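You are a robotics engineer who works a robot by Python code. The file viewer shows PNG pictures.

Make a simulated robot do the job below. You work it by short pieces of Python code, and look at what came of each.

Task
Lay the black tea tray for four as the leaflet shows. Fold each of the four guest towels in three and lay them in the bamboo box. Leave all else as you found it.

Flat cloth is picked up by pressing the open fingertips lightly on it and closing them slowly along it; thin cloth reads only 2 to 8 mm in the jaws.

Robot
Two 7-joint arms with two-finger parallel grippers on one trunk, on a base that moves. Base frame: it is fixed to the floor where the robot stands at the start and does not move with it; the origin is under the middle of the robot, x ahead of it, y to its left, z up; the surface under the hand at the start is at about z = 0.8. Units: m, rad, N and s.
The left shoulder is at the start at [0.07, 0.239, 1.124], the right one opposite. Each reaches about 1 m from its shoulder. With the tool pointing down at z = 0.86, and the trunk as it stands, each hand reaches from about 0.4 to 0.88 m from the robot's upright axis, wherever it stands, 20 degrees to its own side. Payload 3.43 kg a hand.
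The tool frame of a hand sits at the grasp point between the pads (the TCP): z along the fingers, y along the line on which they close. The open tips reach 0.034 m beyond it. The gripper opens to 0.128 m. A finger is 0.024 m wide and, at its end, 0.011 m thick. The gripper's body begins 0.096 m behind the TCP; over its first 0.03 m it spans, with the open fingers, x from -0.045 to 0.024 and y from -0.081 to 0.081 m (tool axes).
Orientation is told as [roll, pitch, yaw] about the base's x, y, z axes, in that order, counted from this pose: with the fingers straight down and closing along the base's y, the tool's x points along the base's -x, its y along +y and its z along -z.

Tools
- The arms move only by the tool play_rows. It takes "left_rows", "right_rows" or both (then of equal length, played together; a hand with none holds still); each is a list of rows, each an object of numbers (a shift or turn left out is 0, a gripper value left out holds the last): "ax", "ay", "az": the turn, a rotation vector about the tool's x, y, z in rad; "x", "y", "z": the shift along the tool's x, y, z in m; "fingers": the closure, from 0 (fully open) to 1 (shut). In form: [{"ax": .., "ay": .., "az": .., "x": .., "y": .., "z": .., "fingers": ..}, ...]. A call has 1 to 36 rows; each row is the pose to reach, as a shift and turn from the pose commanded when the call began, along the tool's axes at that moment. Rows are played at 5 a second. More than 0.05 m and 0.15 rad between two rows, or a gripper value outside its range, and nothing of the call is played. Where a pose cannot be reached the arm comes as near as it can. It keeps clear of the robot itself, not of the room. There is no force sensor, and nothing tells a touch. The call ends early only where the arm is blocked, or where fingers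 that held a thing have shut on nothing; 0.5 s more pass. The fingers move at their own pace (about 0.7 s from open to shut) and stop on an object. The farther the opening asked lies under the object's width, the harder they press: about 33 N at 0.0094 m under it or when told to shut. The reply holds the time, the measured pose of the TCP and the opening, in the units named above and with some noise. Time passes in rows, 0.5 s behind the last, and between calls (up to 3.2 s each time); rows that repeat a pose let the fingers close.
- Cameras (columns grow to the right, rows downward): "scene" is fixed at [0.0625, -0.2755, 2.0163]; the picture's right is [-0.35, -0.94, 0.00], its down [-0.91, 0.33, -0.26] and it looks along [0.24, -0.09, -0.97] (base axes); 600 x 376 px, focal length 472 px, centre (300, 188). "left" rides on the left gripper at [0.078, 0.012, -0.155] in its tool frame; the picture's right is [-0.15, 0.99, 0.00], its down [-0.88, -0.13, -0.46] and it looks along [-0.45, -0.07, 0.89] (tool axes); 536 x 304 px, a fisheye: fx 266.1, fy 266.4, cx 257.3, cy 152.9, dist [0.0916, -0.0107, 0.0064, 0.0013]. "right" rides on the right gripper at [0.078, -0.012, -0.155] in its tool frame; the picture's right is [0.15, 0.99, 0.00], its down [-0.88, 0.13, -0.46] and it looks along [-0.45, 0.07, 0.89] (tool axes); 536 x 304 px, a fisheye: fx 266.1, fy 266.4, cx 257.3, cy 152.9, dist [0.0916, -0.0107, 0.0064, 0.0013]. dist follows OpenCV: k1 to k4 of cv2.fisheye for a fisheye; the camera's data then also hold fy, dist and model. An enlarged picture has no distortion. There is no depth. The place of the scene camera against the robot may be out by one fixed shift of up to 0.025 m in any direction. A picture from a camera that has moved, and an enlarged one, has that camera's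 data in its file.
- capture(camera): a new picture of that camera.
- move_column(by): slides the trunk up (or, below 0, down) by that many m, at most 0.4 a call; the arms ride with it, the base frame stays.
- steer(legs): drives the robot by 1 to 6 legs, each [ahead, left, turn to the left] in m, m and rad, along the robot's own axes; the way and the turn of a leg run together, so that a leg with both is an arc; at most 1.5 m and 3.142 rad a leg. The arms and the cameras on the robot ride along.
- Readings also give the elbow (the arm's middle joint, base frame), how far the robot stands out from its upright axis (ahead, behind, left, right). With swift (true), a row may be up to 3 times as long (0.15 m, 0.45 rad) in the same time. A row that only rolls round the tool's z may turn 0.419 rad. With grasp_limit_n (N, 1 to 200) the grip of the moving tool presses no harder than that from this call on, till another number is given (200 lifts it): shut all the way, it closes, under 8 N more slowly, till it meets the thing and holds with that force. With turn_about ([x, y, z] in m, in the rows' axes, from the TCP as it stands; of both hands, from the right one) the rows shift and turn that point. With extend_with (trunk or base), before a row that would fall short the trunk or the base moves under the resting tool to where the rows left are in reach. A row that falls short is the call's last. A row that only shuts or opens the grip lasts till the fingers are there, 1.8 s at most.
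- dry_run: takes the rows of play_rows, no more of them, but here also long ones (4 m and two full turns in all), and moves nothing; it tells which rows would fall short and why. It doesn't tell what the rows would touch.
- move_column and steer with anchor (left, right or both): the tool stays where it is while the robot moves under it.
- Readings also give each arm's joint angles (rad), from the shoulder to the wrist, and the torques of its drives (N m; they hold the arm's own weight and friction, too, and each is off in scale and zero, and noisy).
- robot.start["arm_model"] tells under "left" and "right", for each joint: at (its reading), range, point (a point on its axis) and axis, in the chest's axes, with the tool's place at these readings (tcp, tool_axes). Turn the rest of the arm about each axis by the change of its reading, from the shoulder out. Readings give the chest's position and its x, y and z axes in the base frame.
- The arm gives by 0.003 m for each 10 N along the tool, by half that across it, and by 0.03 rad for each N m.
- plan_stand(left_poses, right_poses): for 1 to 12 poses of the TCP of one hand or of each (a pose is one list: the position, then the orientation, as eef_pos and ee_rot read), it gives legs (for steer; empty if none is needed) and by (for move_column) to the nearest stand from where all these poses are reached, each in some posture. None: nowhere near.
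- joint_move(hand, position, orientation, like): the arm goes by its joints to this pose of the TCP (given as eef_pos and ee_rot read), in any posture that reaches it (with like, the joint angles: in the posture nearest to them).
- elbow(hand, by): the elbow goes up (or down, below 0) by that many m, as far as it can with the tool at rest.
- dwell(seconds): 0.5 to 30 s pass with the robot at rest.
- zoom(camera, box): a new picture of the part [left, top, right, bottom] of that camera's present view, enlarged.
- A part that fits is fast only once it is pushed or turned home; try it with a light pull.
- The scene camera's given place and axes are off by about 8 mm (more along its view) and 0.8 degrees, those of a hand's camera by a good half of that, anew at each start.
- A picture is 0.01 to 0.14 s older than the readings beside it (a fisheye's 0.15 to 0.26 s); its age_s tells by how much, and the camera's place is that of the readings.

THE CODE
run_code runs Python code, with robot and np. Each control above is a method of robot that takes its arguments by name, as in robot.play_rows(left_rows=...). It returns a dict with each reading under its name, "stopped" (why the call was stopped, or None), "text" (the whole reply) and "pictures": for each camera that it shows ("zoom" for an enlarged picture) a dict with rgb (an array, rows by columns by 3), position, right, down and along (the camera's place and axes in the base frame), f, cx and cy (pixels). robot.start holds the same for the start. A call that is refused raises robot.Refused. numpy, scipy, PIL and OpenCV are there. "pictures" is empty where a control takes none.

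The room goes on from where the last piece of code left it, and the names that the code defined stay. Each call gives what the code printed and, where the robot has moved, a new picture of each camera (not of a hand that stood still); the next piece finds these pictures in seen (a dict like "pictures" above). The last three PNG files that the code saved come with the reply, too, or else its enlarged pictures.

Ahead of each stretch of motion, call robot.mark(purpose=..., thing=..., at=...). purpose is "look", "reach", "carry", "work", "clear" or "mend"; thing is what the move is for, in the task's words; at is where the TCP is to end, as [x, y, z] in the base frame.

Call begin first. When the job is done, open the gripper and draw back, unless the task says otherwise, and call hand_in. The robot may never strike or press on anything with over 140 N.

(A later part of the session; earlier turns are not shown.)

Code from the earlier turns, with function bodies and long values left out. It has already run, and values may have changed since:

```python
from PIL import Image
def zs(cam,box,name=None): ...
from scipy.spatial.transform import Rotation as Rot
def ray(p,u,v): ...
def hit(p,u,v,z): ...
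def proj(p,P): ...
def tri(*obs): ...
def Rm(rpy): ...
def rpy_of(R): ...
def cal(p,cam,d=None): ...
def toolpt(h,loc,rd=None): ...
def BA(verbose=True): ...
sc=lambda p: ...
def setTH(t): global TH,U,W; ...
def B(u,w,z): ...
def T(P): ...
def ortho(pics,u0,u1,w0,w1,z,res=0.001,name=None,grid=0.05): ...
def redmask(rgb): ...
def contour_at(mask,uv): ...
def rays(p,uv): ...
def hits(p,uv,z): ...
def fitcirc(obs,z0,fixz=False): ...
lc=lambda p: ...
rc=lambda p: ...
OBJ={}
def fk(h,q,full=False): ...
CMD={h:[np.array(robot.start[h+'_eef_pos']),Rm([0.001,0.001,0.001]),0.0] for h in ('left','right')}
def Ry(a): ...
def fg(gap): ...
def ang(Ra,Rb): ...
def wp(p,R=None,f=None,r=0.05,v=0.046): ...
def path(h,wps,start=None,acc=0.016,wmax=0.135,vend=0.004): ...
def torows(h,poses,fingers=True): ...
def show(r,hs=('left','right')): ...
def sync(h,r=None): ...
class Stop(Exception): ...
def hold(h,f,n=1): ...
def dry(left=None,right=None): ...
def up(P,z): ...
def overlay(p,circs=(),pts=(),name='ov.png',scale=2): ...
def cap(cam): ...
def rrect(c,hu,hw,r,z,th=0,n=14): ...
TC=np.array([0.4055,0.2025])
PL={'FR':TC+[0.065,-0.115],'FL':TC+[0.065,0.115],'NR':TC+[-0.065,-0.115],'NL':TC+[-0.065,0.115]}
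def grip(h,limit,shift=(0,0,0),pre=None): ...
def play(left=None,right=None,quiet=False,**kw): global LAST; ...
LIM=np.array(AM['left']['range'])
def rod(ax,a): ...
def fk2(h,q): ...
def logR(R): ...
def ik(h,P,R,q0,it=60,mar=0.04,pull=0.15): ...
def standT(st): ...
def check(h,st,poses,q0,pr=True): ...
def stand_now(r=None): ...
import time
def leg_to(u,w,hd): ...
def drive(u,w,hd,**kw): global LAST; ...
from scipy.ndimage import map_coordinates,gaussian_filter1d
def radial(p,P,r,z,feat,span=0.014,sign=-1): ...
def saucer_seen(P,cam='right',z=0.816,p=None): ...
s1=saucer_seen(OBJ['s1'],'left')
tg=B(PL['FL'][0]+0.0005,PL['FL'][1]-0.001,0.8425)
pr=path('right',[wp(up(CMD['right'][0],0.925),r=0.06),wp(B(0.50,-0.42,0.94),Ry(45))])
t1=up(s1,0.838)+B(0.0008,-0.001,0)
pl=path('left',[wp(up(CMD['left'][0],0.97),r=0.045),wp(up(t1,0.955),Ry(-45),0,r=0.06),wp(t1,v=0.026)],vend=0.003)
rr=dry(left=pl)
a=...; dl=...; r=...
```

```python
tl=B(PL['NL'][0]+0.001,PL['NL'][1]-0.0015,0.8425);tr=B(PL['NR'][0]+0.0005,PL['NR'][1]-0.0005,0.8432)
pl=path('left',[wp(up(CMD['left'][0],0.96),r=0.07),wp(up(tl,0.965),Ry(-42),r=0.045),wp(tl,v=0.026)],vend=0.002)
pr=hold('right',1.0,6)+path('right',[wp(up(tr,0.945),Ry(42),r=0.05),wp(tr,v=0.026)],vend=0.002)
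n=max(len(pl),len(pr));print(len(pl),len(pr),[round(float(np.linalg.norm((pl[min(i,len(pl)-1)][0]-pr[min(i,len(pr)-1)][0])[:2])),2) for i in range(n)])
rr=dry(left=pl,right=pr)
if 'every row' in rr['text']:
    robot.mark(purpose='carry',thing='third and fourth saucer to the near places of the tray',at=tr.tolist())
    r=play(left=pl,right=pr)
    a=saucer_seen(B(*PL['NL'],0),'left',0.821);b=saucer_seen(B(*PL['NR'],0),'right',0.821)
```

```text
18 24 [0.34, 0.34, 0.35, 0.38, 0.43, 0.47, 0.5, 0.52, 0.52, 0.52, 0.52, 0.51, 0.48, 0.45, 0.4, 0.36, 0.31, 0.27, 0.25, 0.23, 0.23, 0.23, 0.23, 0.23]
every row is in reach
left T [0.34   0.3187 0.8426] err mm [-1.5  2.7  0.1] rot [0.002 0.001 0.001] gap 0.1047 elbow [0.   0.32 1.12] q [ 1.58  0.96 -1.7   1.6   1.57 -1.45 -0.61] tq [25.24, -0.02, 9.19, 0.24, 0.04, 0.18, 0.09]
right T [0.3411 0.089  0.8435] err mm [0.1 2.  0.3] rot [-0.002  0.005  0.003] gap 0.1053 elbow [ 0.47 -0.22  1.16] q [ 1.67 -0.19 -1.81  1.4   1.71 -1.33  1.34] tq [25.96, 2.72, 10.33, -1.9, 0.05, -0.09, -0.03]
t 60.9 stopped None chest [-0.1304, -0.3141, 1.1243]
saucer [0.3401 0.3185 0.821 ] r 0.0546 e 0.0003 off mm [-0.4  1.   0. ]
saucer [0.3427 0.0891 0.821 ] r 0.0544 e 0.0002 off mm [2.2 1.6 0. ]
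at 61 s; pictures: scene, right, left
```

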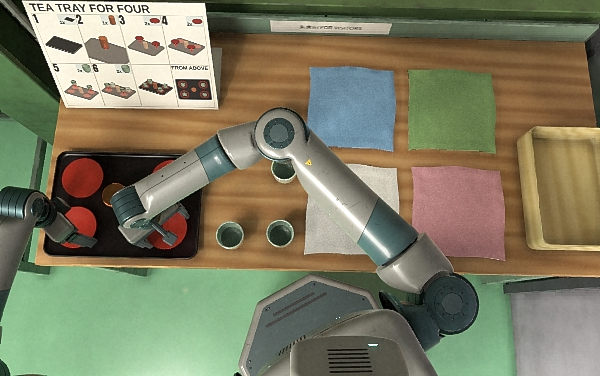

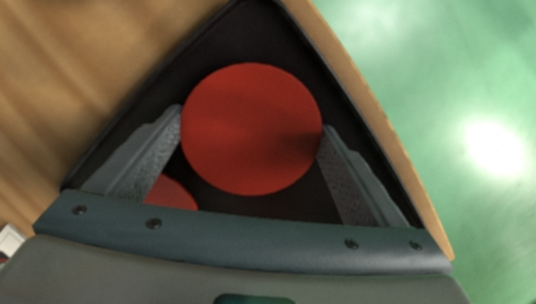

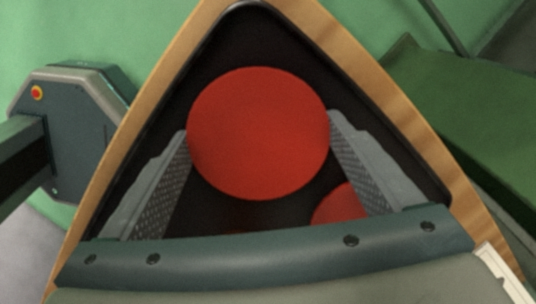

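```python
def spheres(h,pose):
    p,R,f=pose;g=0.064*(1-f);s=1 if h=='left' else -1
    L=[(-0.01,0.045,-0.125,0.045),(-0.01,-0.045,-0.125,0.045),(0,0,-0.19,0.055),(0,0,-0.24,0.06),(0.088,0.012*s,-0.165,0.035),(0,g+0.015,-0.07,0.025),(0,-g-0.015,-0.07,0.025),(0,g+0.006,0.02,0.015),(0,-g-0.006,0.02,0.015)]
    L=np.array(L);return p+L[:,:3]@R.T,L[:,3]
def clear(pl,pr):
    n=max(len(pl),len(pr));out=[]
    for i in range(n):
        a,ra=spheres('left',pl[min(i,len(pl)-1)]);b,rb=spheres('right',pr[min(i,len(pr)-1)])
        out.append((np.linalg.norm(a[:,None]-b[None],axis=2)-ra[:,None]-rb[None]).min())
    return round(float(min(out)),3)
robot.mark(purpose='clear',thing='third and fourth saucer',at=up(CMD['right'][0],0.95).tolist())
play(left=hold('left',fg(0.116)),right=hold('right',fg(0.116)),quiet=True)
tl=up(OBJ['c1'],0.857)+B(0,-0.0015,0);tr=up(OBJ['c3'],0.857)+B(0,-0.001,0)
pl=path('left',[wp(up(CMD['left'][0],0.965),r=0.04),wp(up(tl,0.955),Ry(-30),fg(0.10),r=0.05),wp(tl,v=0.026)],vend=0.003)
pr=path('right',[wp(up(CMD['right'][0],0.945),r=0.04),wp(up(tr,0.955),Ry(25),fg(0.10),r=0.05),wp(tr,v=0.026)],vend=0.003)
print(len(pl),len(pr),clear(pl,pr))
rr=dry(left=pl,right=pr)
def cup_seen(P,cam,z=0.857,name=None):
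    p=cap(cam);overlay(p,[(up(P,z),0.0335)],[],name or cam+'.png');return p
if 'every row' in rr['text'] and clear(pl,pr)>0.02:
    robot.mark(purpose='reach',thing='first two cups',at=tr.tolist())
    r=play(left=pl,right=pr)
    Lp=cup_seen(np.array(r['left_eef_pos']),'left');Rp=cup_seen(np.array(r['right_eef_pos']),'right')
```

```text
17 15 0.059
every row is in reach
left T [ 0.324  -0.0779  0.8563] err mm [-0.5  1.8 -0.7] rot [-0.001  0.002 -0.002] gap 0.1019 elbow [0.2  0.23 1.14] q [ 1.63  0.45 -1.72  2.26  1.52 -1.44  0.77] tq [26.24, 0.8, 8.69, 0.61, -0.05, -0.04, 0.09]
right T [ 0.5021 -0.2092  0.8566] err mm [ 0.8  0.3 -0.4] rot [-0.002  0.002 -0.002] gap 0.1011 elbow [ 0.59 -0.52  1.18] q [ 1.74  0.6  -1.88  2.07  1.6  -1.32  1.52] tq [24.42, -1.72, 10.68, -1.19, 0.33, -0.16, -0.01]
t 67.3 stopped None chest [-0.1298, -0.3168, 1.1223]
at 67 s; pictures: scene, right, left, left.png, right.png
```

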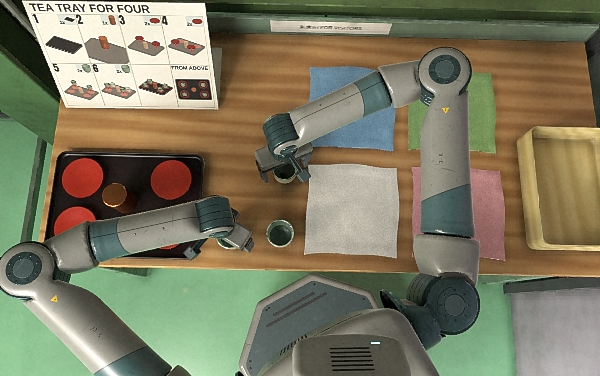

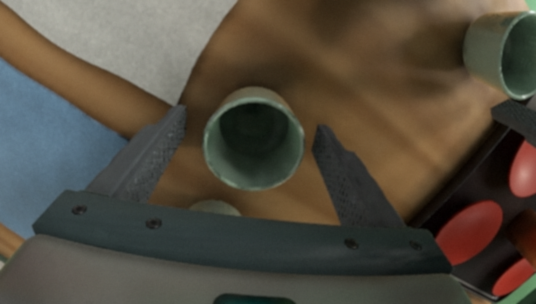

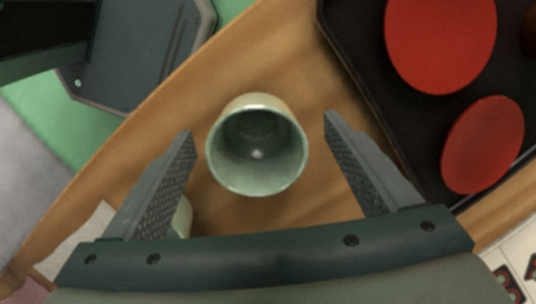

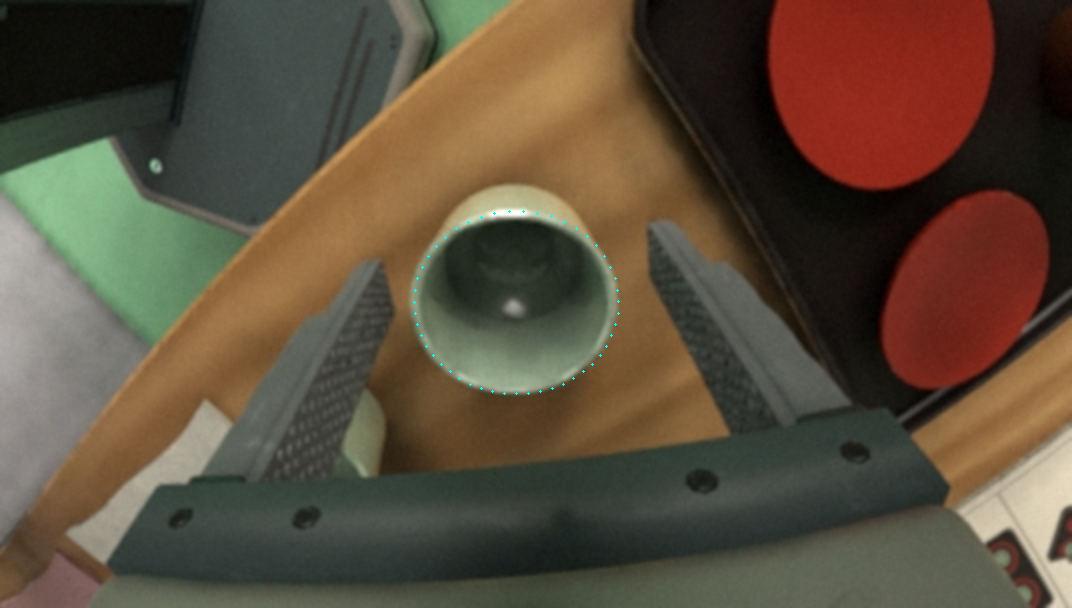

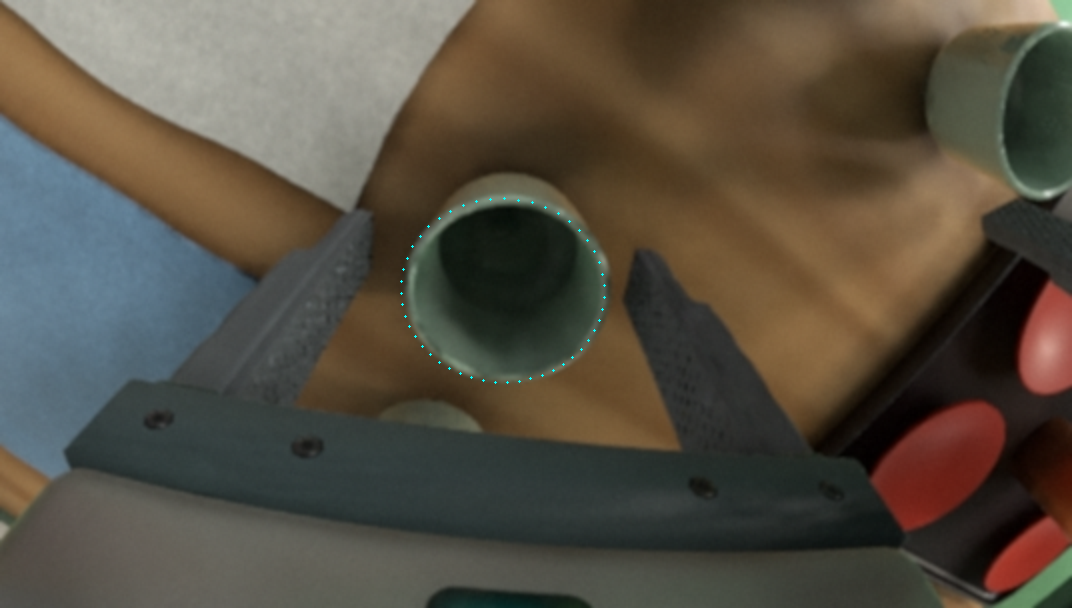

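```python
r=play(left=hold('left',1.0),right=hold('right',1.0),grasp_limit_n=15)
zt=sc(robot.zoom(camera='scene',box=[35,140,215,266])['pictures']['zoom'])
for k in ('FR','FL'): saucer_seen(B(*PL[k],0),z=0.821,p=zt)
for k in ('FR','NR'): saucer_seen(B(*PL[k],0),'left',z=0.821)
```

```text
left T [ 0.3237 -0.0776  0.8561] err mm [-0.8  2.1 -0.9] rot [-0.001  0.002 -0.003] gap 0.0672 elbow [0.2  0.23 1.14] q [ 1.62  0.45 -1.72  2.26  1.52 -1.44  0.77] tq [27.01, 0.55, 8.97, 0.68, -0.1, -0.02, 0.16]
right T [ 0.5018 -0.2091  0.8569] err mm [ 0.5  0.4 -0.1] rot [-0.003  0.002 -0.002] gap 0.0661 elbow [ 0.59 -0.52  1.18] q [ 1.74  0.6  -1.87  2.07  1.6  -1.33  1.52] tq [25.6, -1.73, 10.4, -1.03, 0.17, -0.13, 0.03]
t 69.5 stopped None chest [-0.1298, -0.317, 1.1223]
saucer [0.4726 0.0883 0.821 ] r 0.0545 e 0.0001 off mm [2.1 0.8 0. ]
saucer [0.472  0.3187 0.821 ] r 0.0545 e 0.0001 off mm [1.5 1.2 0. ]
saucer [0.47   0.0866 0.821 ] r 0.0558 e 0.0009 off mm [-0.5 -0.9  0. ]
saucer [0.3416 0.0883 0.821 ] r 0.0551 e 0.0002 off mm [1.1 0.8 0. ]
at 70 s; pictures: scene, right, left, 113_zoom.png
```

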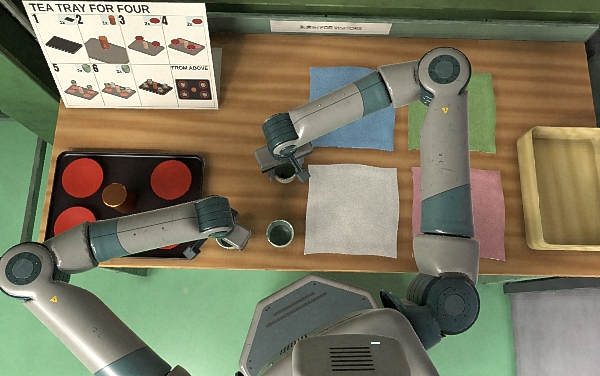

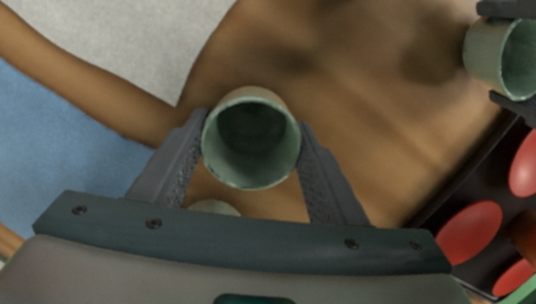

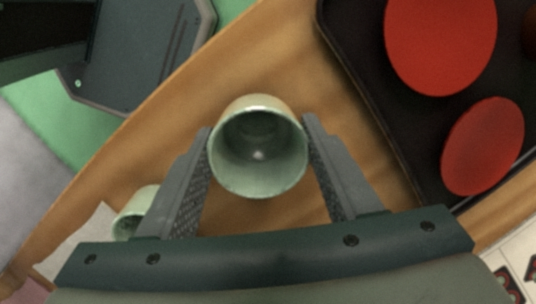

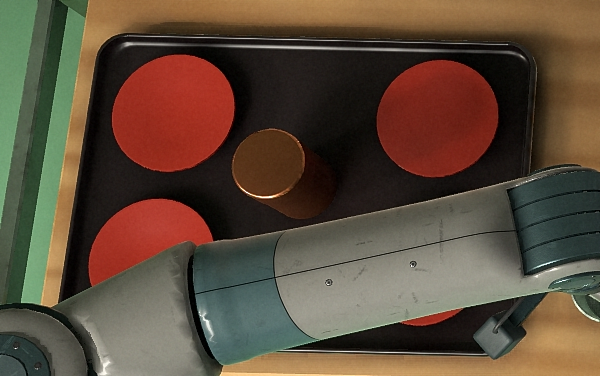

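```python
tl=B(0.4718,0.3163,0.8670);tr=B(0.4712,0.0855,0.8672)
pl=path('left',[wp(up(CMD['left'][0],0.965),r=0.08),wp(up(tl,0.985),Ry(-30),r=0.05),wp(tl,v=0.026)],vend=0.002)
pr=hold('right',1.0,4)+path('right',[wp(up(CMD['right'][0],0.93),r=0.05),wp(up(tr,0.93),Ry(20),r=0.035),wp(tr,v=0.022)],vend=0.002)
print(len(pl),len(pr),clear(pl,pr))
rr=dry(left=pl,right=pr)
if 'every row' in rr['text'] and clear(pl,pr)>0.02:
    robot.mark(purpose='carry',thing='first two cups onto the far saucers',at=tl.tolist())
    r=play(left=pl,right=pr)
    a=saucer_seen(np.array(r['left_eef_pos']),'left',0.821);b=saucer_seen(np.array(r['right_eef_pos']),'right',0.821)
```

```text
18 17 0.051
every row is in reach
left T [0.47   0.318  0.8706] err mm [-1.8  1.7  3.6] rot [-0.003 -0.003 -0.003] gap 0.0672 elbow [0.13 0.28 1.13] q [ 1.6   0.64 -1.67  1.14  1.62 -1.5  -0.54] tq [29.59, 0.14, 7.9, -0.18, -0.21, 0.33, 0.08]
right T [0.4712 0.087  0.8716] err mm [-0.   1.5  4.4] rot [-0.002 -0.007  0.   ] gap 0.0658 elbow [ 0.5  -0.25  1.16] q [ 1.68 -0.09 -1.8   1.18  1.76 -1.39  1.41] tq [23.82, -0.33, 6.97, -1.52, 0.47, -0.02, -0.07]
t 73.5 stopped None chest [-0.1308, -0.3153, 1.1239]
saucer [0.4686 0.3185 0.821 ] r 0.0533 e 0.0002 off mm [-1.5  0.6  0. ]
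saucer [0.4715 0.0876 0.821 ] r 0.0543 e 0.0000 off mm [0.3 0.6 0. ]
at 73 s; pictures: scene, right, left
```

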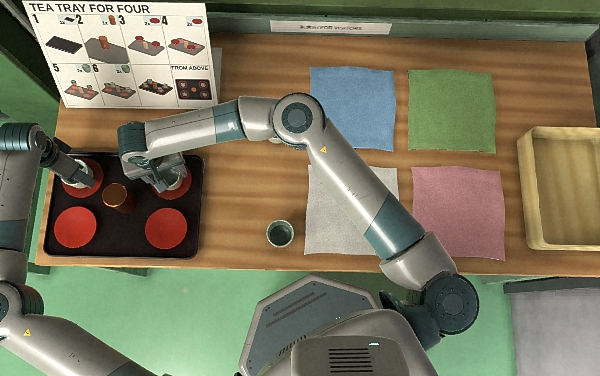

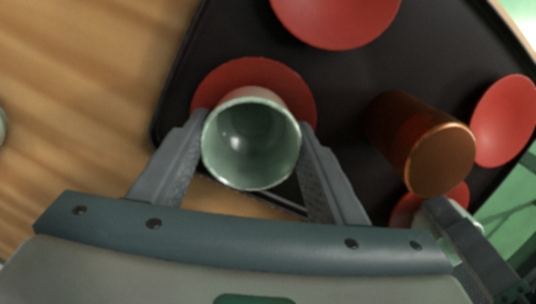

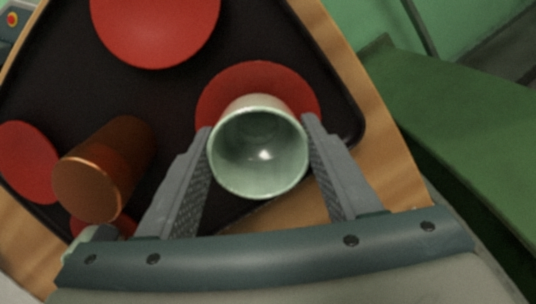

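```python
robot.mark(purpose='clear',thing='first two cups',at=up(CMD['left'][0],0.97).tolist())
rel=lambda h,g,dz=0.0: [(CMD[h][0]+[0,0,dz],CMD[h][1],fg(g))]
play(left=rel('left',0.092,0.003)*2,right=rel('right',0.092,0.0035)*2,quiet=True)
tl=up(OBJ['c2'],0.8575)+B(0,-0.0015,0);tr=up(OBJ['c4'],0.857)+B(-0.0005,-0.001,0)
pl=path('left',[wp(up(CMD['left'][0],0.975),r=0.04),wp(B(0.34,0.05,0.975),r=0.1),wp(up(tl,0.95),Ry(-20),fg(0.10),r=0.05),wp(tl,v=0.026)],vend=0.003)
pr=path('right',[wp(up(CMD['right'][0],0.95),r=0.04),wp(up(tr,0.955),Ry(25),fg(0.10),r=0.05),wp(tr,v=0.026)],vend=0.003)
print(len(pl),len(pr),clear(pl,pr))
rr=dry(left=pl,right=pr)
if 'every row' in rr['text'] and clear(pl,pr)>0.02:
    robot.mark(purpose='reach',thing='last two cups',at=tl.tolist())
    r=play(left=pl,right=pr)
    Lp=cup_seen(np.array(r['left_eef_pos']),'left');Rp=cup_seen(np.array(r['right_eef_pos']),'right')
```

```text
20 14 0.051
every row is in reach
left T [ 0.3314 -0.2026  0.8569] err mm [-0.7  1.8 -0.6] rot [ 0.004 -0.     0.001] gap 0.0983 elbow [0.29 0.12 1.16] q [ 1.67  0.12 -1.76  2.2   1.55 -1.38  1.22] tq [25.66, 0.8, 8.8, 0.42, 0.02, -0.06, 0.14]
right T [ 0.6118 -0.1858  0.8562] err mm [ 0.2  0.2 -0.8] rot [-0.002 -0.002 -0.   ] gap 0.098 elbow [ 0.59 -0.52  1.16] q [ 1.7   0.59 -1.85  1.72  1.65 -1.35  1.19] tq [27.5, -1.58, 11.27, -1.48, 0.24, -0.14, -0.02]
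t 80.5 stopped None chest [-0.1295, -0.3174, 1.1235]
at 81 s; pictures: scene, right, left, left.png, right.png
```

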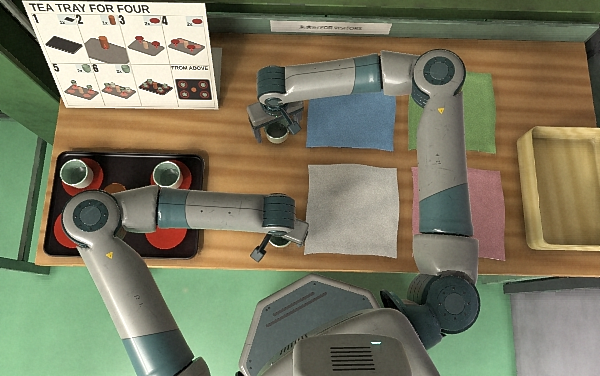

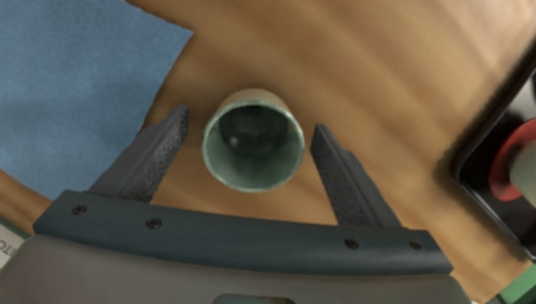

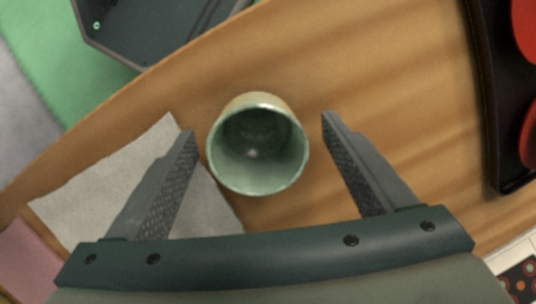

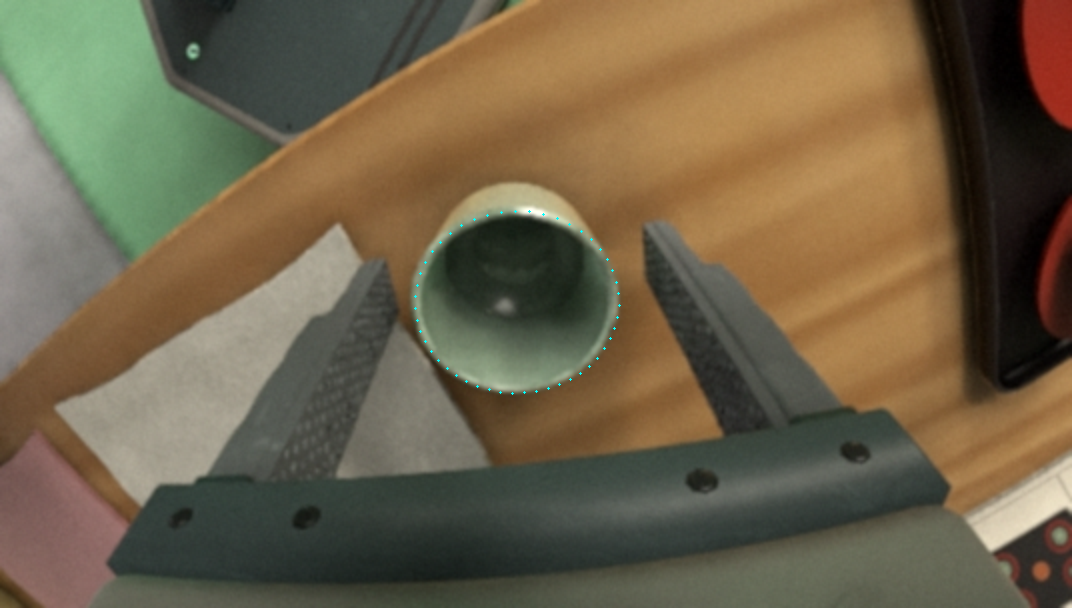

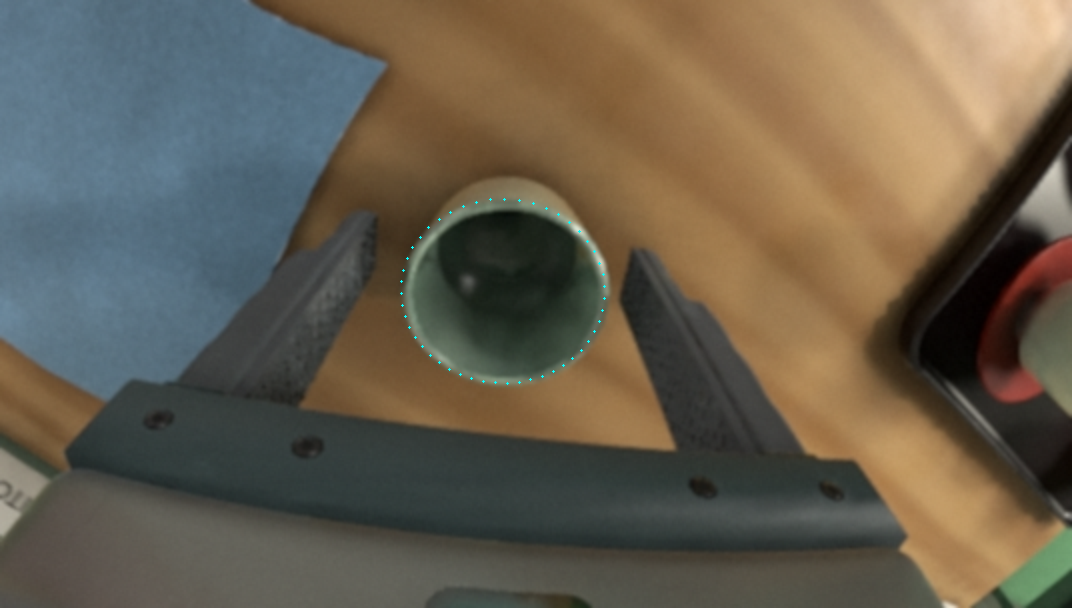

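```python
r=play(left=hold('left',1.0),right=hold('right',1.0),grasp_limit_n=15)
if abs(r['left_finger_gap']-0.0665)<0.003 and abs(r['right_finger_gap']-0.0665)<0.003:
    tl=B(0.3412,0.3160,0.8708);tr=B(0.3415,0.0865,0.8702)
    pl=path('left',[wp(up(CMD['left'][0],0.95),r=0.07),wp(B(0.335,0.15,0.975),r=0.1),wp(up(tl,0.97),Ry(-35),r=0.045),wp(tl,v=0.024)],vend=0.002)
    pr=hold('right',1.0,4)+path('right',[wp(up(CMD['right'][0],0.95),r=0.07),wp(up(tr,0.965),Ry(35),r=0.04),wp(tr,v=0.024)],vend=0.002)
    print(len(pl),len(pr),clear(pl,pr))
    rr=dry(left=pl,right=pr)
    if 'every row' in rr['text'] and clear(pl,pr)>0.02:
        robot.mark(purpose='carry',thing='last two cups onto the near saucers',at=tl.tolist())
        r=play(left=pl,right=pr)
        a=saucer_seen(np.array(r['left_eef_pos']),'left',0.821);b=saucer_seen(np.array(r['right_eef_pos']),'right',0.821)
```

```text
left T [ 0.3315 -0.2026  0.8568] err mm [-0.6  1.9 -0.7] rot [0.003 0.003 0.001] gap 0.0669 elbow [0.29 0.13 1.16] q [ 1.67  0.12 -1.75  2.2   1.55 -1.38  1.22] tq [26.66, 0.91, 9.74, -0.12, 0.12, -0.09, 0.15]
right T [ 0.612  -0.186   0.8565] err mm [ 0.4  0.  -0.5] rot [ 0.002  0.    -0.   ] gap 0.0666 elbow [ 0.59 -0.52  1.16] q [ 1.7   0.59 -1.84  1.72  1.65 -1.35  1.19] tq [27.95, -0.31, 10.73, -1.38, 0.19, -0.25, -0.03]
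t 82.7 stopped None chest [-0.1295, -0.3177, 1.1235]
19 20 0.054
every row is in reach
left T [0.339  0.3191 0.8715] err mm [-2.2  3.1  0.7] rot [ 0.003 -0.004  0.003] gap 0.0669 elbow [-0.    0.32  1.14] q [ 1.62  0.97 -1.69  1.61  1.59 -1.49 -0.49] tq [24.28, -1.17, 9.1, 0.22, 0.16, -0.12, 0.09]
right T [0.3409 0.0878 0.8712] err mm [-0.6  1.3  1. ] rot [-0.001 -0.002 -0.004] gap 0.0666 elbow [ 0.47 -0.22  1.18] q [ 1.71 -0.18 -1.79  1.42  1.74 -1.36  1.47] tq [25.49, 1.64, 9.3, -2.57, 0.17, 0.1, -0.01]
t 87.4 stopped None chest [-0.1308, -0.3145, 1.1236]
saucer [0.3394 0.3191 0.821 ] r 0.0543 e 0.0001 off mm [0.5 0.  0. ]
saucer [0.3421 0.0888 0.821 ] r 0.0541 e 0.0001 off mm [1.3 1.  0. ]
at 87 s; pictures: scene, right, left
```

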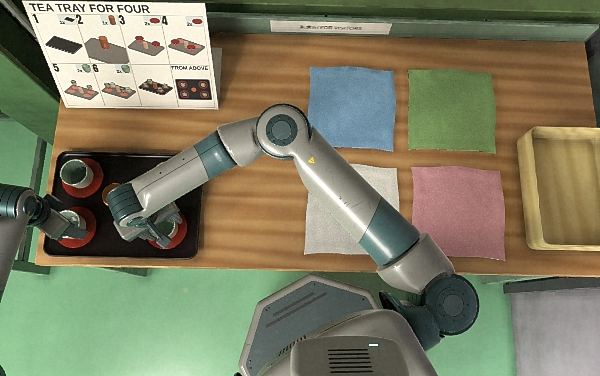

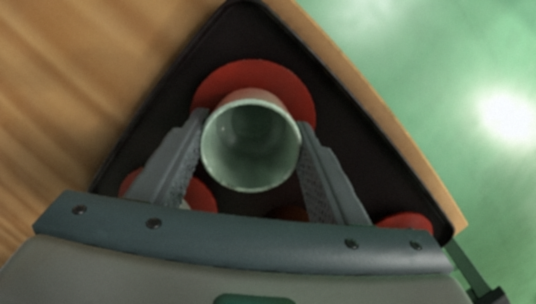

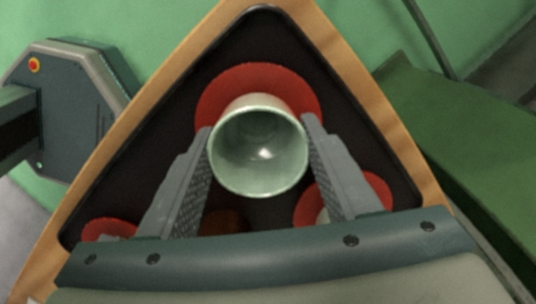

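```python
def sz(box): return sc(robot.zoom(camera='scene',box=box)['pictures']['zoom'])
tw=[sz([300,55,405,160]),sz([400,55,505,160]),sz([300,157,405,262]),sz([405,157,510,262]),sz([500,115,600,190]),sz([500,185,600,260])]
S1=cap('scene')
o=ortho([S1]+tw,0.22,0.93,-1.12,-0.2,0.802,0.0008,'tow.png')
Image.fromarray(tw[4]['rgb']).save('b1.png');Image.fromarray(tw[5]['rgb']).save('b2.png')
```

```text
at 87 s; pictures: tow.png, b1.png, b2.png
```

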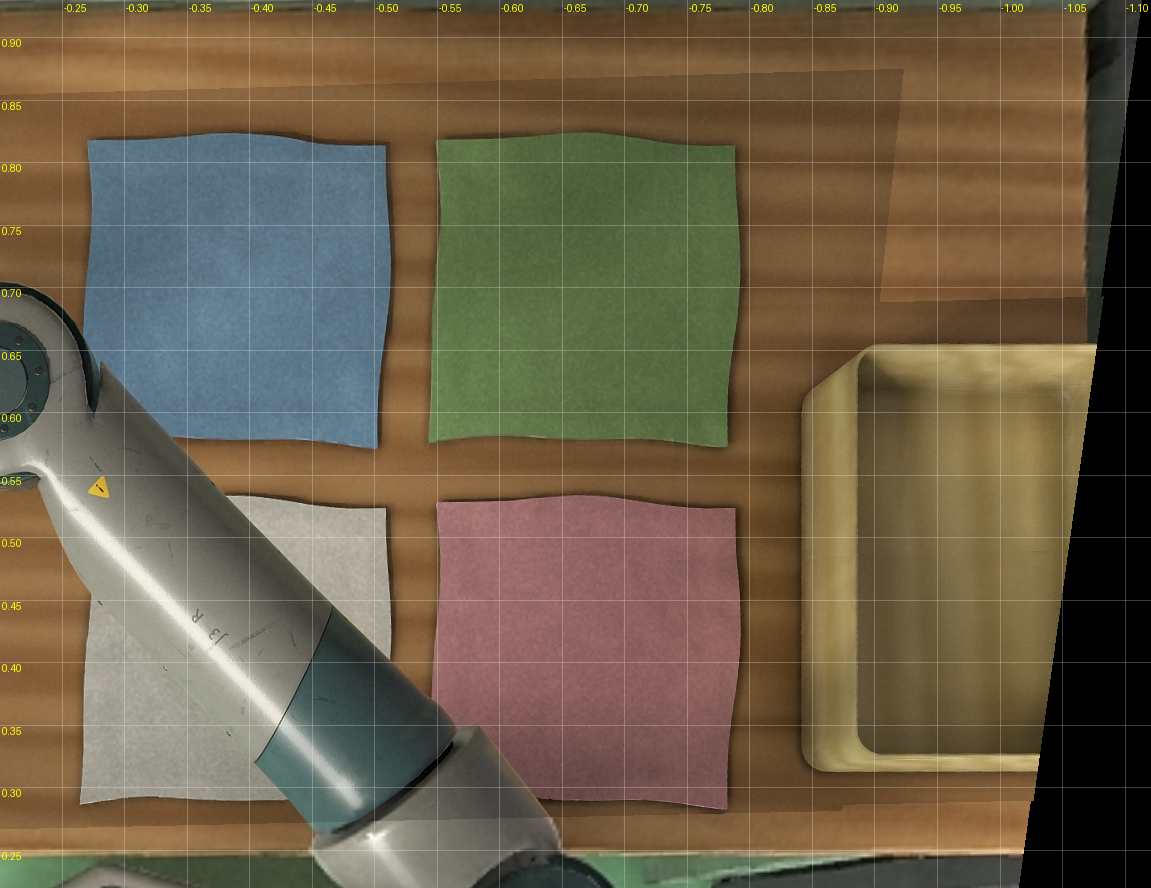

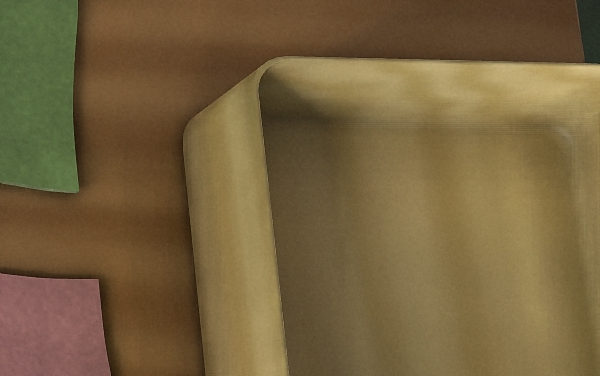

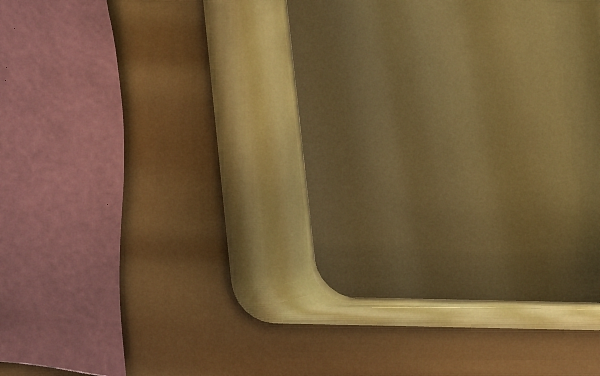

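```python
TW={'blue':np.array([0.698,-0.388]),'green':np.array([0.698,-0.668]),'grey':np.array([0.408,-0.388]),'pink':np.array([0.408,-0.668])}
BX=np.array([0.468,-0.951])
def Rt(a,lean=0,about=None): # lean: gripper body leans toward +w by this many degrees
    return Rot.from_rotvec(-U*np.radians(lean)).as_matrix()@Ry(a)
def tip2tcp(P,R): return P-0.034*R[:,2]
def ik3(h,P,R,q0,j3,it=50):
    q=np.array(q0,float);lo=LIM[:,0]+0.05;hi=LIM[:,1]-0.05;q[2]=j3;idx=[0,1,3,4,5,6]
    for k in range(it):
        p,Rr,pts,axs=fk2(h,q);e=np.concatenate([P-p,0.3*logR(R@Rr.T)])
        if np.linalg.norm(e)<3e-4: break
        J=np.vstack([np.cross(axs,p-pts).T,0.3*axs.T])[:,idx]
        dq=J.T@np.linalg.solve(J@J.T+2e-4*np.eye(6),e);dq*=min(1,0.4/np.abs(dq).max());q[idx]+=dq;q=np.clip(q,lo,hi)
    return q,np.linalg.norm(e),pts
def segd(a,b,c,d):
    t=np.linspace(0,1,12)[:,None];return np.linalg.norm((a+(b-a)*t)[:,None]-(c+(d-c)*t)[None],axis=2).min()
def pair(st,far,tipc,half,af,an,lean,j3,qs=None):
    c,C=standT(st);out={};near='right' if far=='left' else 'left'
    for h,s,a in ((far,1,af),(near,-1,an)):
        R=Rt(a,lean);P=tip2tcp(B(tipc[0]+s*half,tipc[1],tipc[2]),R)
        rel=np.radians((a-st[2]))
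        q0=np.array([1.7,0.6,-1.8,1.7,1.6,-1.4,1.2+(rel if h=='left' else -rel)]);q0[6]=np.clip(q0[6],-2.9,2.9)
        q,e,pts=ik3(h,C.T@(P-c),C.T@R,q0,j3[h]);out[h]=(e,q,np.array([T(C@x+c) for x in pts]))
    l,r_=out['left'][2],out['right'][2]
    out['d']=min(segd(l[3],l[5],r_[3],r_[5]),segd(l[3],l[5],r_[1],r_[3]),segd(l[1],l[3],r_[3],r_[5]))
    return out
def ok(o): return o['left'][0]<1e-3 and o['right'][0]<1e-3 and o['right'][2][3][1]>-1.03 and o['d']>0.125 and min(o['left'][1][3],o['right'][1][3])>0.6
res=[];t0=time.time()
for cz in (1.124,1.25,1.35):
  for j3r in (-1.8,-2.4,-1.0,-0.4):
    for u in (-0.15,-0.08,0.0):
      for w in (-0.5,-0.56,-0.62,-0.68):
        for hd in (-45,-35,-25,-15):
            st=(u,w,hd,cz);J3={'left':-1.8,'right':j3r}
            o=pair(st,'left',(BX[0],-0.995,0.81),0.095,-90,-90,0,J3)
            if not ok(o): continue
            o2=pair(st,'left',(BX[0],-0.90,0.92),0.095,-90,-90,0,J3)
            if not ok(o2): continue
            can=[]
            for k,d in (('pink',1),('green',1),('green',-1),('grey',-1),('blue',-1)):
                c=TW[k]
                if ok(pair(st,'left',(c[0],c[1]-d*0.04,0.8),0.075,-180,0,0,J3)) and ok(pair(st,'left',(c[0],c[1]+d*0.07,0.82),0.075,-180,0,30*d,J3)) and ok(pair(st,'left',(c[0],c[1]+d*0.055,0.8),0.1,-90,-90,0,J3)): can.append(k+'%+d'%d)
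            res.append((st,j3r,can,o['right'][2][3].round(2),round(o['d'],2)))
print(time.time()-t0,len(res))
for x in sorted(res,key=lambda x:-len(x[2]))[:40]: print(x)
```

```text
3.819401264190674 1
((-0.15, -0.56, -45, 1.124), -2.4, [], array([ 0.07, -1.  ,  1.24]), np.float64(0.17))
at 87 s; pictures: none, as the robot has not moved
```

```python
def pp(o):
    for h in ('left','right'): print('   ',h,'e %.3f'%o[h][0],o[h][1].round(2),'elb',o[h][2][3].round(2))
    print('    d %.2f'%o['d'])
for st,j3r in [((-0.03,-0.6,-30,1.124),-2.4),((-0.03,-0.6,-30,1.124),-1.8),((-0.03,-0.6,-30,1.3),-0.6),((-0.03,-0.66,-20,1.3),-0.6),((0,-0.66,-10,1.3),-0.8),((0,-0.66,-10,1.124),-1.0)]:
    print(st,j3r);pp(pair(st,'left',(BX[0],-0.995,0.81),0.095,-90,-90,0,{'left':-1.8,'right':j3r}))
```

```text
(-0.03, -0.6, -30, 1.124) -2.4
    left e 0.000 [ 1.6  -0.   -1.8   0.98  1.73 -1.4  -0.08] elb [ 0.5  -0.67  1.13]
    right e 0.000 [ 2.05  0.39 -2.4   1.94  1.85 -0.86  2.3 ] elb [ 0.16 -1.15  1.29]
    d 0.19
(-0.03, -0.6, -30, 1.124) -1.8
    left e 0.000 [ 1.6  -0.   -1.8   0.98  1.73 -1.4  -0.08] elb [ 0.5  -0.67  1.13]
    right e 0.000 [ 1.64  0.6  -1.8   1.94  1.56 -1.37  2.38] elb [ 0.12 -1.21  1.15]
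    d 0.19
(-0.03, -0.6, -30, 1.3) -0.6
    left e 0.000 [ 1.32 -0.09 -1.8   0.72  1.55 -1.25 -0.2 ] elb [ 0.47 -0.69  1.19]
    right e 0.031 [ 0.52  0.27 -0.6   1.78  0.56 -1.96  1.77] elb [ 0.06 -1.04  0.95]
    d 0.18
(-0.03, -0.66, -20, 1.3) -0.6
    left e 0.000 [ 1.3  -0.18 -1.8   0.76  1.52 -1.26 -0.24] elb [ 0.45 -0.69  1.18]
    right e 0.037 [ 0.43  0.39 -0.6   1.97  0.64 -1.96  2.01] elb [ 0.08 -1.11  0.95]
    d 0.18
(0, -0.66, -10, 1.3) -0.8
    left e 0.072 [ 1.25 -0.35 -1.8   0.57  1.49 -1.29 -0.35] elb [ 0.44 -0.67  1.17]
    right e 0.000 [ 0.44  0.8  -0.8   2.17  0.9  -1.79  2.39] elb [ 0.13 -1.22  1.03]
    d 0.22
(0, -0.66, -10, 1.124) -1.0
    left e 0.000 [ 1.59 -0.35 -1.8   0.85  1.75 -1.41 -0.21] elb [ 0.46 -0.68  1.13]
    right e 0.000 [ 0.99  0.94 -1.    2.36  1.39 -1.86  2.69] elb [ 0.2  -1.27  0.99]
    d 0.18
at 87 s; pictures: none, as the robot has not moved
```

```python
def ok(o): return o['left'][0]<1e-3 and o['right'][0]<1e-3 and o['right'][2][3][1]>-1.03 and o['d']>0.125 and min(o['left'][1][3],o['right'][1][3])>0.55
def feas(st,j3r=-2.3,j3l=-1.8):
    J3={'left':j3l,'right':j3r};can=[]
    for nm,w in (('BR',-0.995),('BL',-0.905)):
        if ok(pair(st,'left',(BX[0],w,0.81),0.095,-90,-90,0,J3)) and ok(pair(st,'left',(BX[0],w,0.92),0.095,-90,-90,0,J3)): can.append(nm)
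    for k,d in (('pink',1),('green',1),('green',-1),('grey',-1),('blue',-1)):
        c=TW[k];s=''
        if ok(pair(st,'left',(c[0],c[1]-d*0.04,0.8),0.07,-180,0,0,J3)) and ok(pair(st,'left',(c[0],c[1]+d*0.07,0.82),0.07,-180,0,25*d,J3)): s+='F'
        if ok(pair(st,'left',(c[0],c[1]+d*0.055,0.8),0.1,-90,-90,0,J3)): s+='P'
        if s: can.append(k[:2]+k[-1]+'%+d'%d+s)
    return can
t0=time.time()
for u in (0.03,-0.05,-0.13):
  for w in (-0.42,-0.48,-0.54):
    for hd in (-65,-55,-45,-35,-20,-5,10):
        print((u,w,hd),feas((u,w,hd,1.124)))
print(time.time()-t0)
```

```text
(0.03, -0.42, -65) ['BR', 'BL']
(0.03, -0.42, -55) ['BR', 'BL']
(0.03, -0.42, -45) ['BL', 'pik+1P', 'grn-1P']
(0.03, -0.42, -35) ['BL', 'grn+1P', 'grn-1P']
(0.03, -0.42, -20) ['pik+1F', 'grn+1P', 'ble-1P']
(0.03, -0.42, -5) ['ble-1P']
(0.03, -0.42, 10) []
(0.03, -0.48, -65) ['BR', 'BL']
(0.03, -0.48, -55) ['BR', 'BL']
(0.03, -0.48, -45) ['BL']
(0.03, -0.48, -35) ['grn-1P']
(0.03, -0.48, -20) ['grn+1P']
(0.03, -0.48, -5) ['ble-1P']
(0.03, -0.48, 10) []
(0.03, -0.54, -65) ['BR', 'BL']
(0.03, -0.54, -55) ['BL']
(0.03, -0.54, -45) []
(0.03, -0.54, -35) ['grn-1P']
(0.03, -0.54, -20) ['grn+1P', 'grn-1P']
(0.03, -0.54, -5) ['grn+1P', 'ble-1P']
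(0.03, -0.54, 10) []
(-0.05, -0.42, -65) ['BR', 'BL']
(-0.05, -0.42, -55) ['BL']
(-0.05, -0.42, -45) ['BL', 'pik+1P']
(-0.05, -0.42, -35) ['pik+1P']
(-0.05, -0.42, -20) ['pik+1F']
(-0.05, -0.42, -5) ['pik+1F', 'gry-1F']
(-0.05, -0.42, 10) []
(-0.05, -0.48, -65) ['BR']
(-0.05, -0.48, -55) ['BR', 'BL']
(-0.05, -0.48, -45) ['BR', 'BL']
(-0.05, -0.48, -35) ['BL', 'pik+1P']
(-0.05, -0.48, -20) []
(-0.05, -0.48, -5) ['pik+1F']
(-0.05, -0.48, 10) []
(-0.05, -0.54, -65) ['BR']
(-0.05, -0.54, -55) ['BR', 'BL']
(-0.05, -0.54, -45) ['BL']
(-0.05, -0.54, -35) []
(-0.05, -0.54, -20) []
(-0.05, -0.54, -5) ['pik+1F']
(-0.05, -0.54, 10) ['gry-1F']
(-0.13, -0.42, -65) []
(-0.13, -0.42, -55) ['BL']
(-0.13, -0.42, -45) []
(-0.13, -0.42, -35) ['pik+1P']
(-0.13, -0.42, -20) ['pik+1FP', 'gry-1P']
(-0.13, -0.42, -5) ['gry-1F']
(-0.13, -0.42, 10) []
(-0.13, -0.48, -65) []
(-0.13, -0.48, -55) ['BL']
(-0.13, -0.48, -45) ['BL']
(-0.13, -0.48, -35) ['pik+1P']
(-0.13, -0.48, -20) ['pik+1FP']
(-0.13, -0.48, -5) ['pik+1F']
(-0.13, -0.48, 10) []
(-0.13, -0.54, -65) []
(-0.13, -0.54, -55) ['BR']
(-0.13, -0.54, -45) ['BR', 'BL']
(-0.13, -0.54, -35) ['BL']
(-0.13, -0.54, -20) ['pik+1P']
(-0.13, -0.54, -5) ['pik+1F']
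(-0.13, -0.54, 10) []
5.978952646255493
at 87 s; pictures: none, as the robot has not moved
```

```python
def Ru(a,lean=0): # body leans away from the robot (+u) by lean degrees
    return Rot.from_rotvec(W*np.radians(lean)).as_matrix()@Ry(a)
def pair2(st,tl,Rl,tr,Rr,al,ar,J3):
    c,C=standT(st);out={}
    for h,t,R,a in (('left',tl,Rl,al),('right',tr,Rr,ar)):
        P=tip2tcp(B(*t),R);rel=np.radians(a-st[2])
        q0=np.array([1.7,0.6,-1.8,1.7,1.6,-1.4,1.2+(rel if h=='left' else -rel)])
        q,e,pts=ik3(h,C.T@(P-c),C.T@R,q0,J3[h]);out[h]=(e,q,np.array([T(C@x+c) for x in pts]))
    l,r_=out['left'][2],out['right'][2]
    out['d']=min(segd(l[3],l[5],r_[3],r_[5]),segd(l[3],l[5],r_[1],r_[3]),segd(l[1],l[3],r_[3],r_[5]))
    return out
def feas2(st,j3r=-2.2,j3l=-1.8):
    J3={'left':j3l,'right':j3r};can=[]
    for k,d in (('pink',1),('pink',-1),('green',-1),('grey',1),('grey',-1),('blue',-1)):
        u,w=TW[k];s=''
        f=lambda uu,z,hw,al,ar,ln: ok(pair2(st,(uu,w+hw,z),Ru(al,ln),(uu,w-hw,z),Ru(ar,ln),al,ar,J3))
        if f(u-d*0.04,0.8,0.07,-90,90,0) and f(u+d*0.07,0.82,0.07,-90,90,30*d): s+='F'
        if f(u+d*0.055,0.8,0.1,0,0,0) and f(u+d*0.055,0.92,0.1,0,0,0): s+='P'
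        if s: can.append(k+'%+d'%d+s)
    return can
for u in (0.03,-0.03,-0.09):
  for w in (-0.40,-0.45,-0.50):
    for hd in (-25,-15,-5,5):
        print((u,w,hd),feas2((u,w,hd,1.124)))
```

```text
(0.03, -0.4, -25) ['pink+1FP', 'pink-1P', 'green-1P', 'blue-1P']
(0.03, -0.4, -15) ['pink+1FP', 'green-1FP', 'grey+1P', 'blue-1FP']
(0.03, -0.4, -5) ['pink+1P', 'green-1P', 'grey+1P', 'blue-1FP']
(0.03, -0.4, 5) ['green-1P', 'grey+1P', 'blue-1FP']
(0.03, -0.45, -25) ['pink+1FP', 'green-1FP']
(0.03, -0.45, -15) ['pink+1FP', 'green-1FP', 'blue-1P']
(0.03, -0.45, -5) ['green-1FP', 'grey+1P', 'blue-1FP']
(0.03, -0.45, 5) ['green-1P', 'grey+1P', 'blue-1FP']
(0.03, -0.5, -25) ['pink+1FP', 'green-1FP']
(0.03, -0.5, -15) ['pink+1F', 'green-1FP', 'blue-1P']
(0.03, -0.5, -5) ['green-1FP', 'grey+1P', 'blue-1FP']
(0.03, -0.5, 5) ['green-1P', 'grey+1P', 'blue-1FP']
(-0.03, -0.4, -25) ['pink+1FP', 'pink-1P', 'green-1P', 'grey+1P']
(-0.03, -0.4, -15) ['pink+1FP', 'pink-1P', 'green-1P', 'grey+1P', 'blue-1P']
(-0.03, -0.4, -5) ['pink+1FP', 'green-1P', 'grey+1FP', 'blue-1FP']
(-0.03, -0.4, 5) ['pink+1P', 'grey+1FP', 'grey-1P', 'blue-1FP']
(-0.03, -0.45, -25) ['pink+1FP', 'pink-1P', 'green-1P', 'grey+1P']
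(-0.03, -0.45, -15) ['pink+1FP', 'green-1P', 'grey+1P', 'blue-1P']
(-0.03, -0.45, -5) ['pink+1P', 'green-1P', 'grey+1FP', 'blue-1P']
(-0.03, -0.45, 5) ['green-1P', 'grey+1FP', 'grey-1P', 'blue-1FP']
(-0.03, -0.5, -25) ['pink+1FP', 'pink-1P', 'green-1P']
(-0.03, -0.5, -15) ['pink+1FP', 'green-1P', 'grey+1P', 'blue-1P']
(-0.03, -0.5, -5) ['green-1P', 'grey+1P', 'blue-1P']
(-0.03, -0.5, 5) ['green-1P', 'grey+1FP', 'grey-1P', 'blue-1FP']
(-0.09, -0.4, -25) ['pink+1FP', 'pink-1FP', 'grey+1P']
(-0.09, -0.4, -15) ['pink+1FP', 'pink-1P', 'green-1P', 'grey+1FP', 'grey-1P', 'blue-1P']
(-0.09, -0.4, -5) ['pink+1P', 'pink-1P', 'grey+1FP', 'grey-1P', 'blue-1P']
(-0.09, -0.4, 5) ['pink+1P', 'pink-1P', 'grey+1FP', 'grey-1P', 'blue-1P']
(-0.09, -0.45, -25) ['pink+1FP', 'pink-1FP', 'grey+1P']
(-0.09, -0.45, -15) ['pink+1FP', 'pink-1P', 'green-1P', 'grey+1FP']
(-0.09, -0.45, -5) ['pink+1FP', 'green-1P', 'grey+1FP', 'grey-1P', 'blue-1P']
(-0.09, -0.45, 5) ['pink+1P', 'grey+1FP', 'grey-1P', 'blue-1P']
(-0.09, -0.5, -25) ['pink+1FP', 'pink-1P']
(-0.09, -0.5, -15) ['pink+1FP', 'pink-1P', 'green-1P', 'grey+1P']
(-0.09, -0.5, -5) ['pink+1FP', 'green-1P', 'grey+1FP', 'grey-1P', 'blue-1P']
(-0.09, -0.5, 5) ['grey+1FP', 'grey-1P', 'blue-1P']
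at 87 s; pictures: none, as the robot has not moved
```

```python
robot.mark(purpose='clear',thing='last two cups',at=up(CMD['left'][0],0.975).tolist())
play(left=rel('left',0.092,0.0005)*2,right=rel('right',0.092,0.001)*2,quiet=True)
pl=path('left',[wp(up(CMD['left'][0],0.975))],vend=0.008);pr=path('right',[wp(up(CMD['right'][0],0.975))],vend=0.008)
r=play(left=pl,right=pr)
robot.mark(purpose='reach',thing='grey guest towel',at=B(0.47,-0.19,0.975).tolist())
r=drive(-0.05,-0.39,0)
zt=sz([35,140,215,266])
overlay(zt,[(B(*PL[k],0.821),0.052) for k in PL]+[(B(*PL[k],0.8715),0.0335) for k in PL]+[(B(*TC,0.888),0.0295)],rrect(TC,0.139,0.194,0.024,0.814),'a.png')
```

```text
left T [0.3403 0.3179 0.9738] err mm [-0.9  1.9 -1.2] rot [ 0.001 -0.002  0.003] gap 0.0918 elbow [0.   0.32 1.18] q [ 1.78  0.95 -1.65  1.58  1.69 -1.66 -0.49] tq [27.46, -2.93, 10.5, -0.49, 0.05, -0.21, 0.15]
right T [0.3415 0.0869 0.9736] err mm [ 0.   0.4 -1.4] rot [-0.004 -0.001 -0.004] gap 0.0916 elbow [ 0.46 -0.23  1.24] q [ 1.85 -0.17 -1.67  1.4   1.86 -1.48  1.44] tq [27.31, 5.12, 10.89, -3.91, 0.34, -0.22, -0.04]
t 90.5 stopped None chest [-0.13, -0.314, 1.1235]
leg [-0.046 -0.034 -0.511]
[-0.047 -0.388 -0.213  1.124] None []
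left T [0.5861 0.0127 0.9739] err mm [0. 0. 0.] rot [0. 0. 0.] gap 0.0918 elbow [0.29 0.18 1.18] q [ 1.78  0.95 -1.65  1.58  1.69 -1.66 -0.49] tq [27.97, -3.12, 10.61, -0.18, 0.06, -0.04, 0.22]
right T [ 0.4735 -0.1884  0.9736] err mm [0. 0. 0.] rot [0. 0. 0.] gap 0.0916 elbow [ 0.42 -0.53  1.24] q [ 1.85 -0.17 -1.67  1.39  1.86 -1.48  1.44] tq [27.24, 6.98, 10.19, -3.27, 0.26, -0.16, 0.01]
t 92.5 stopped None chest [-0.1772, -0.346, 1.1235]
at 92 s; pictures: scene, right, left, a.png
```

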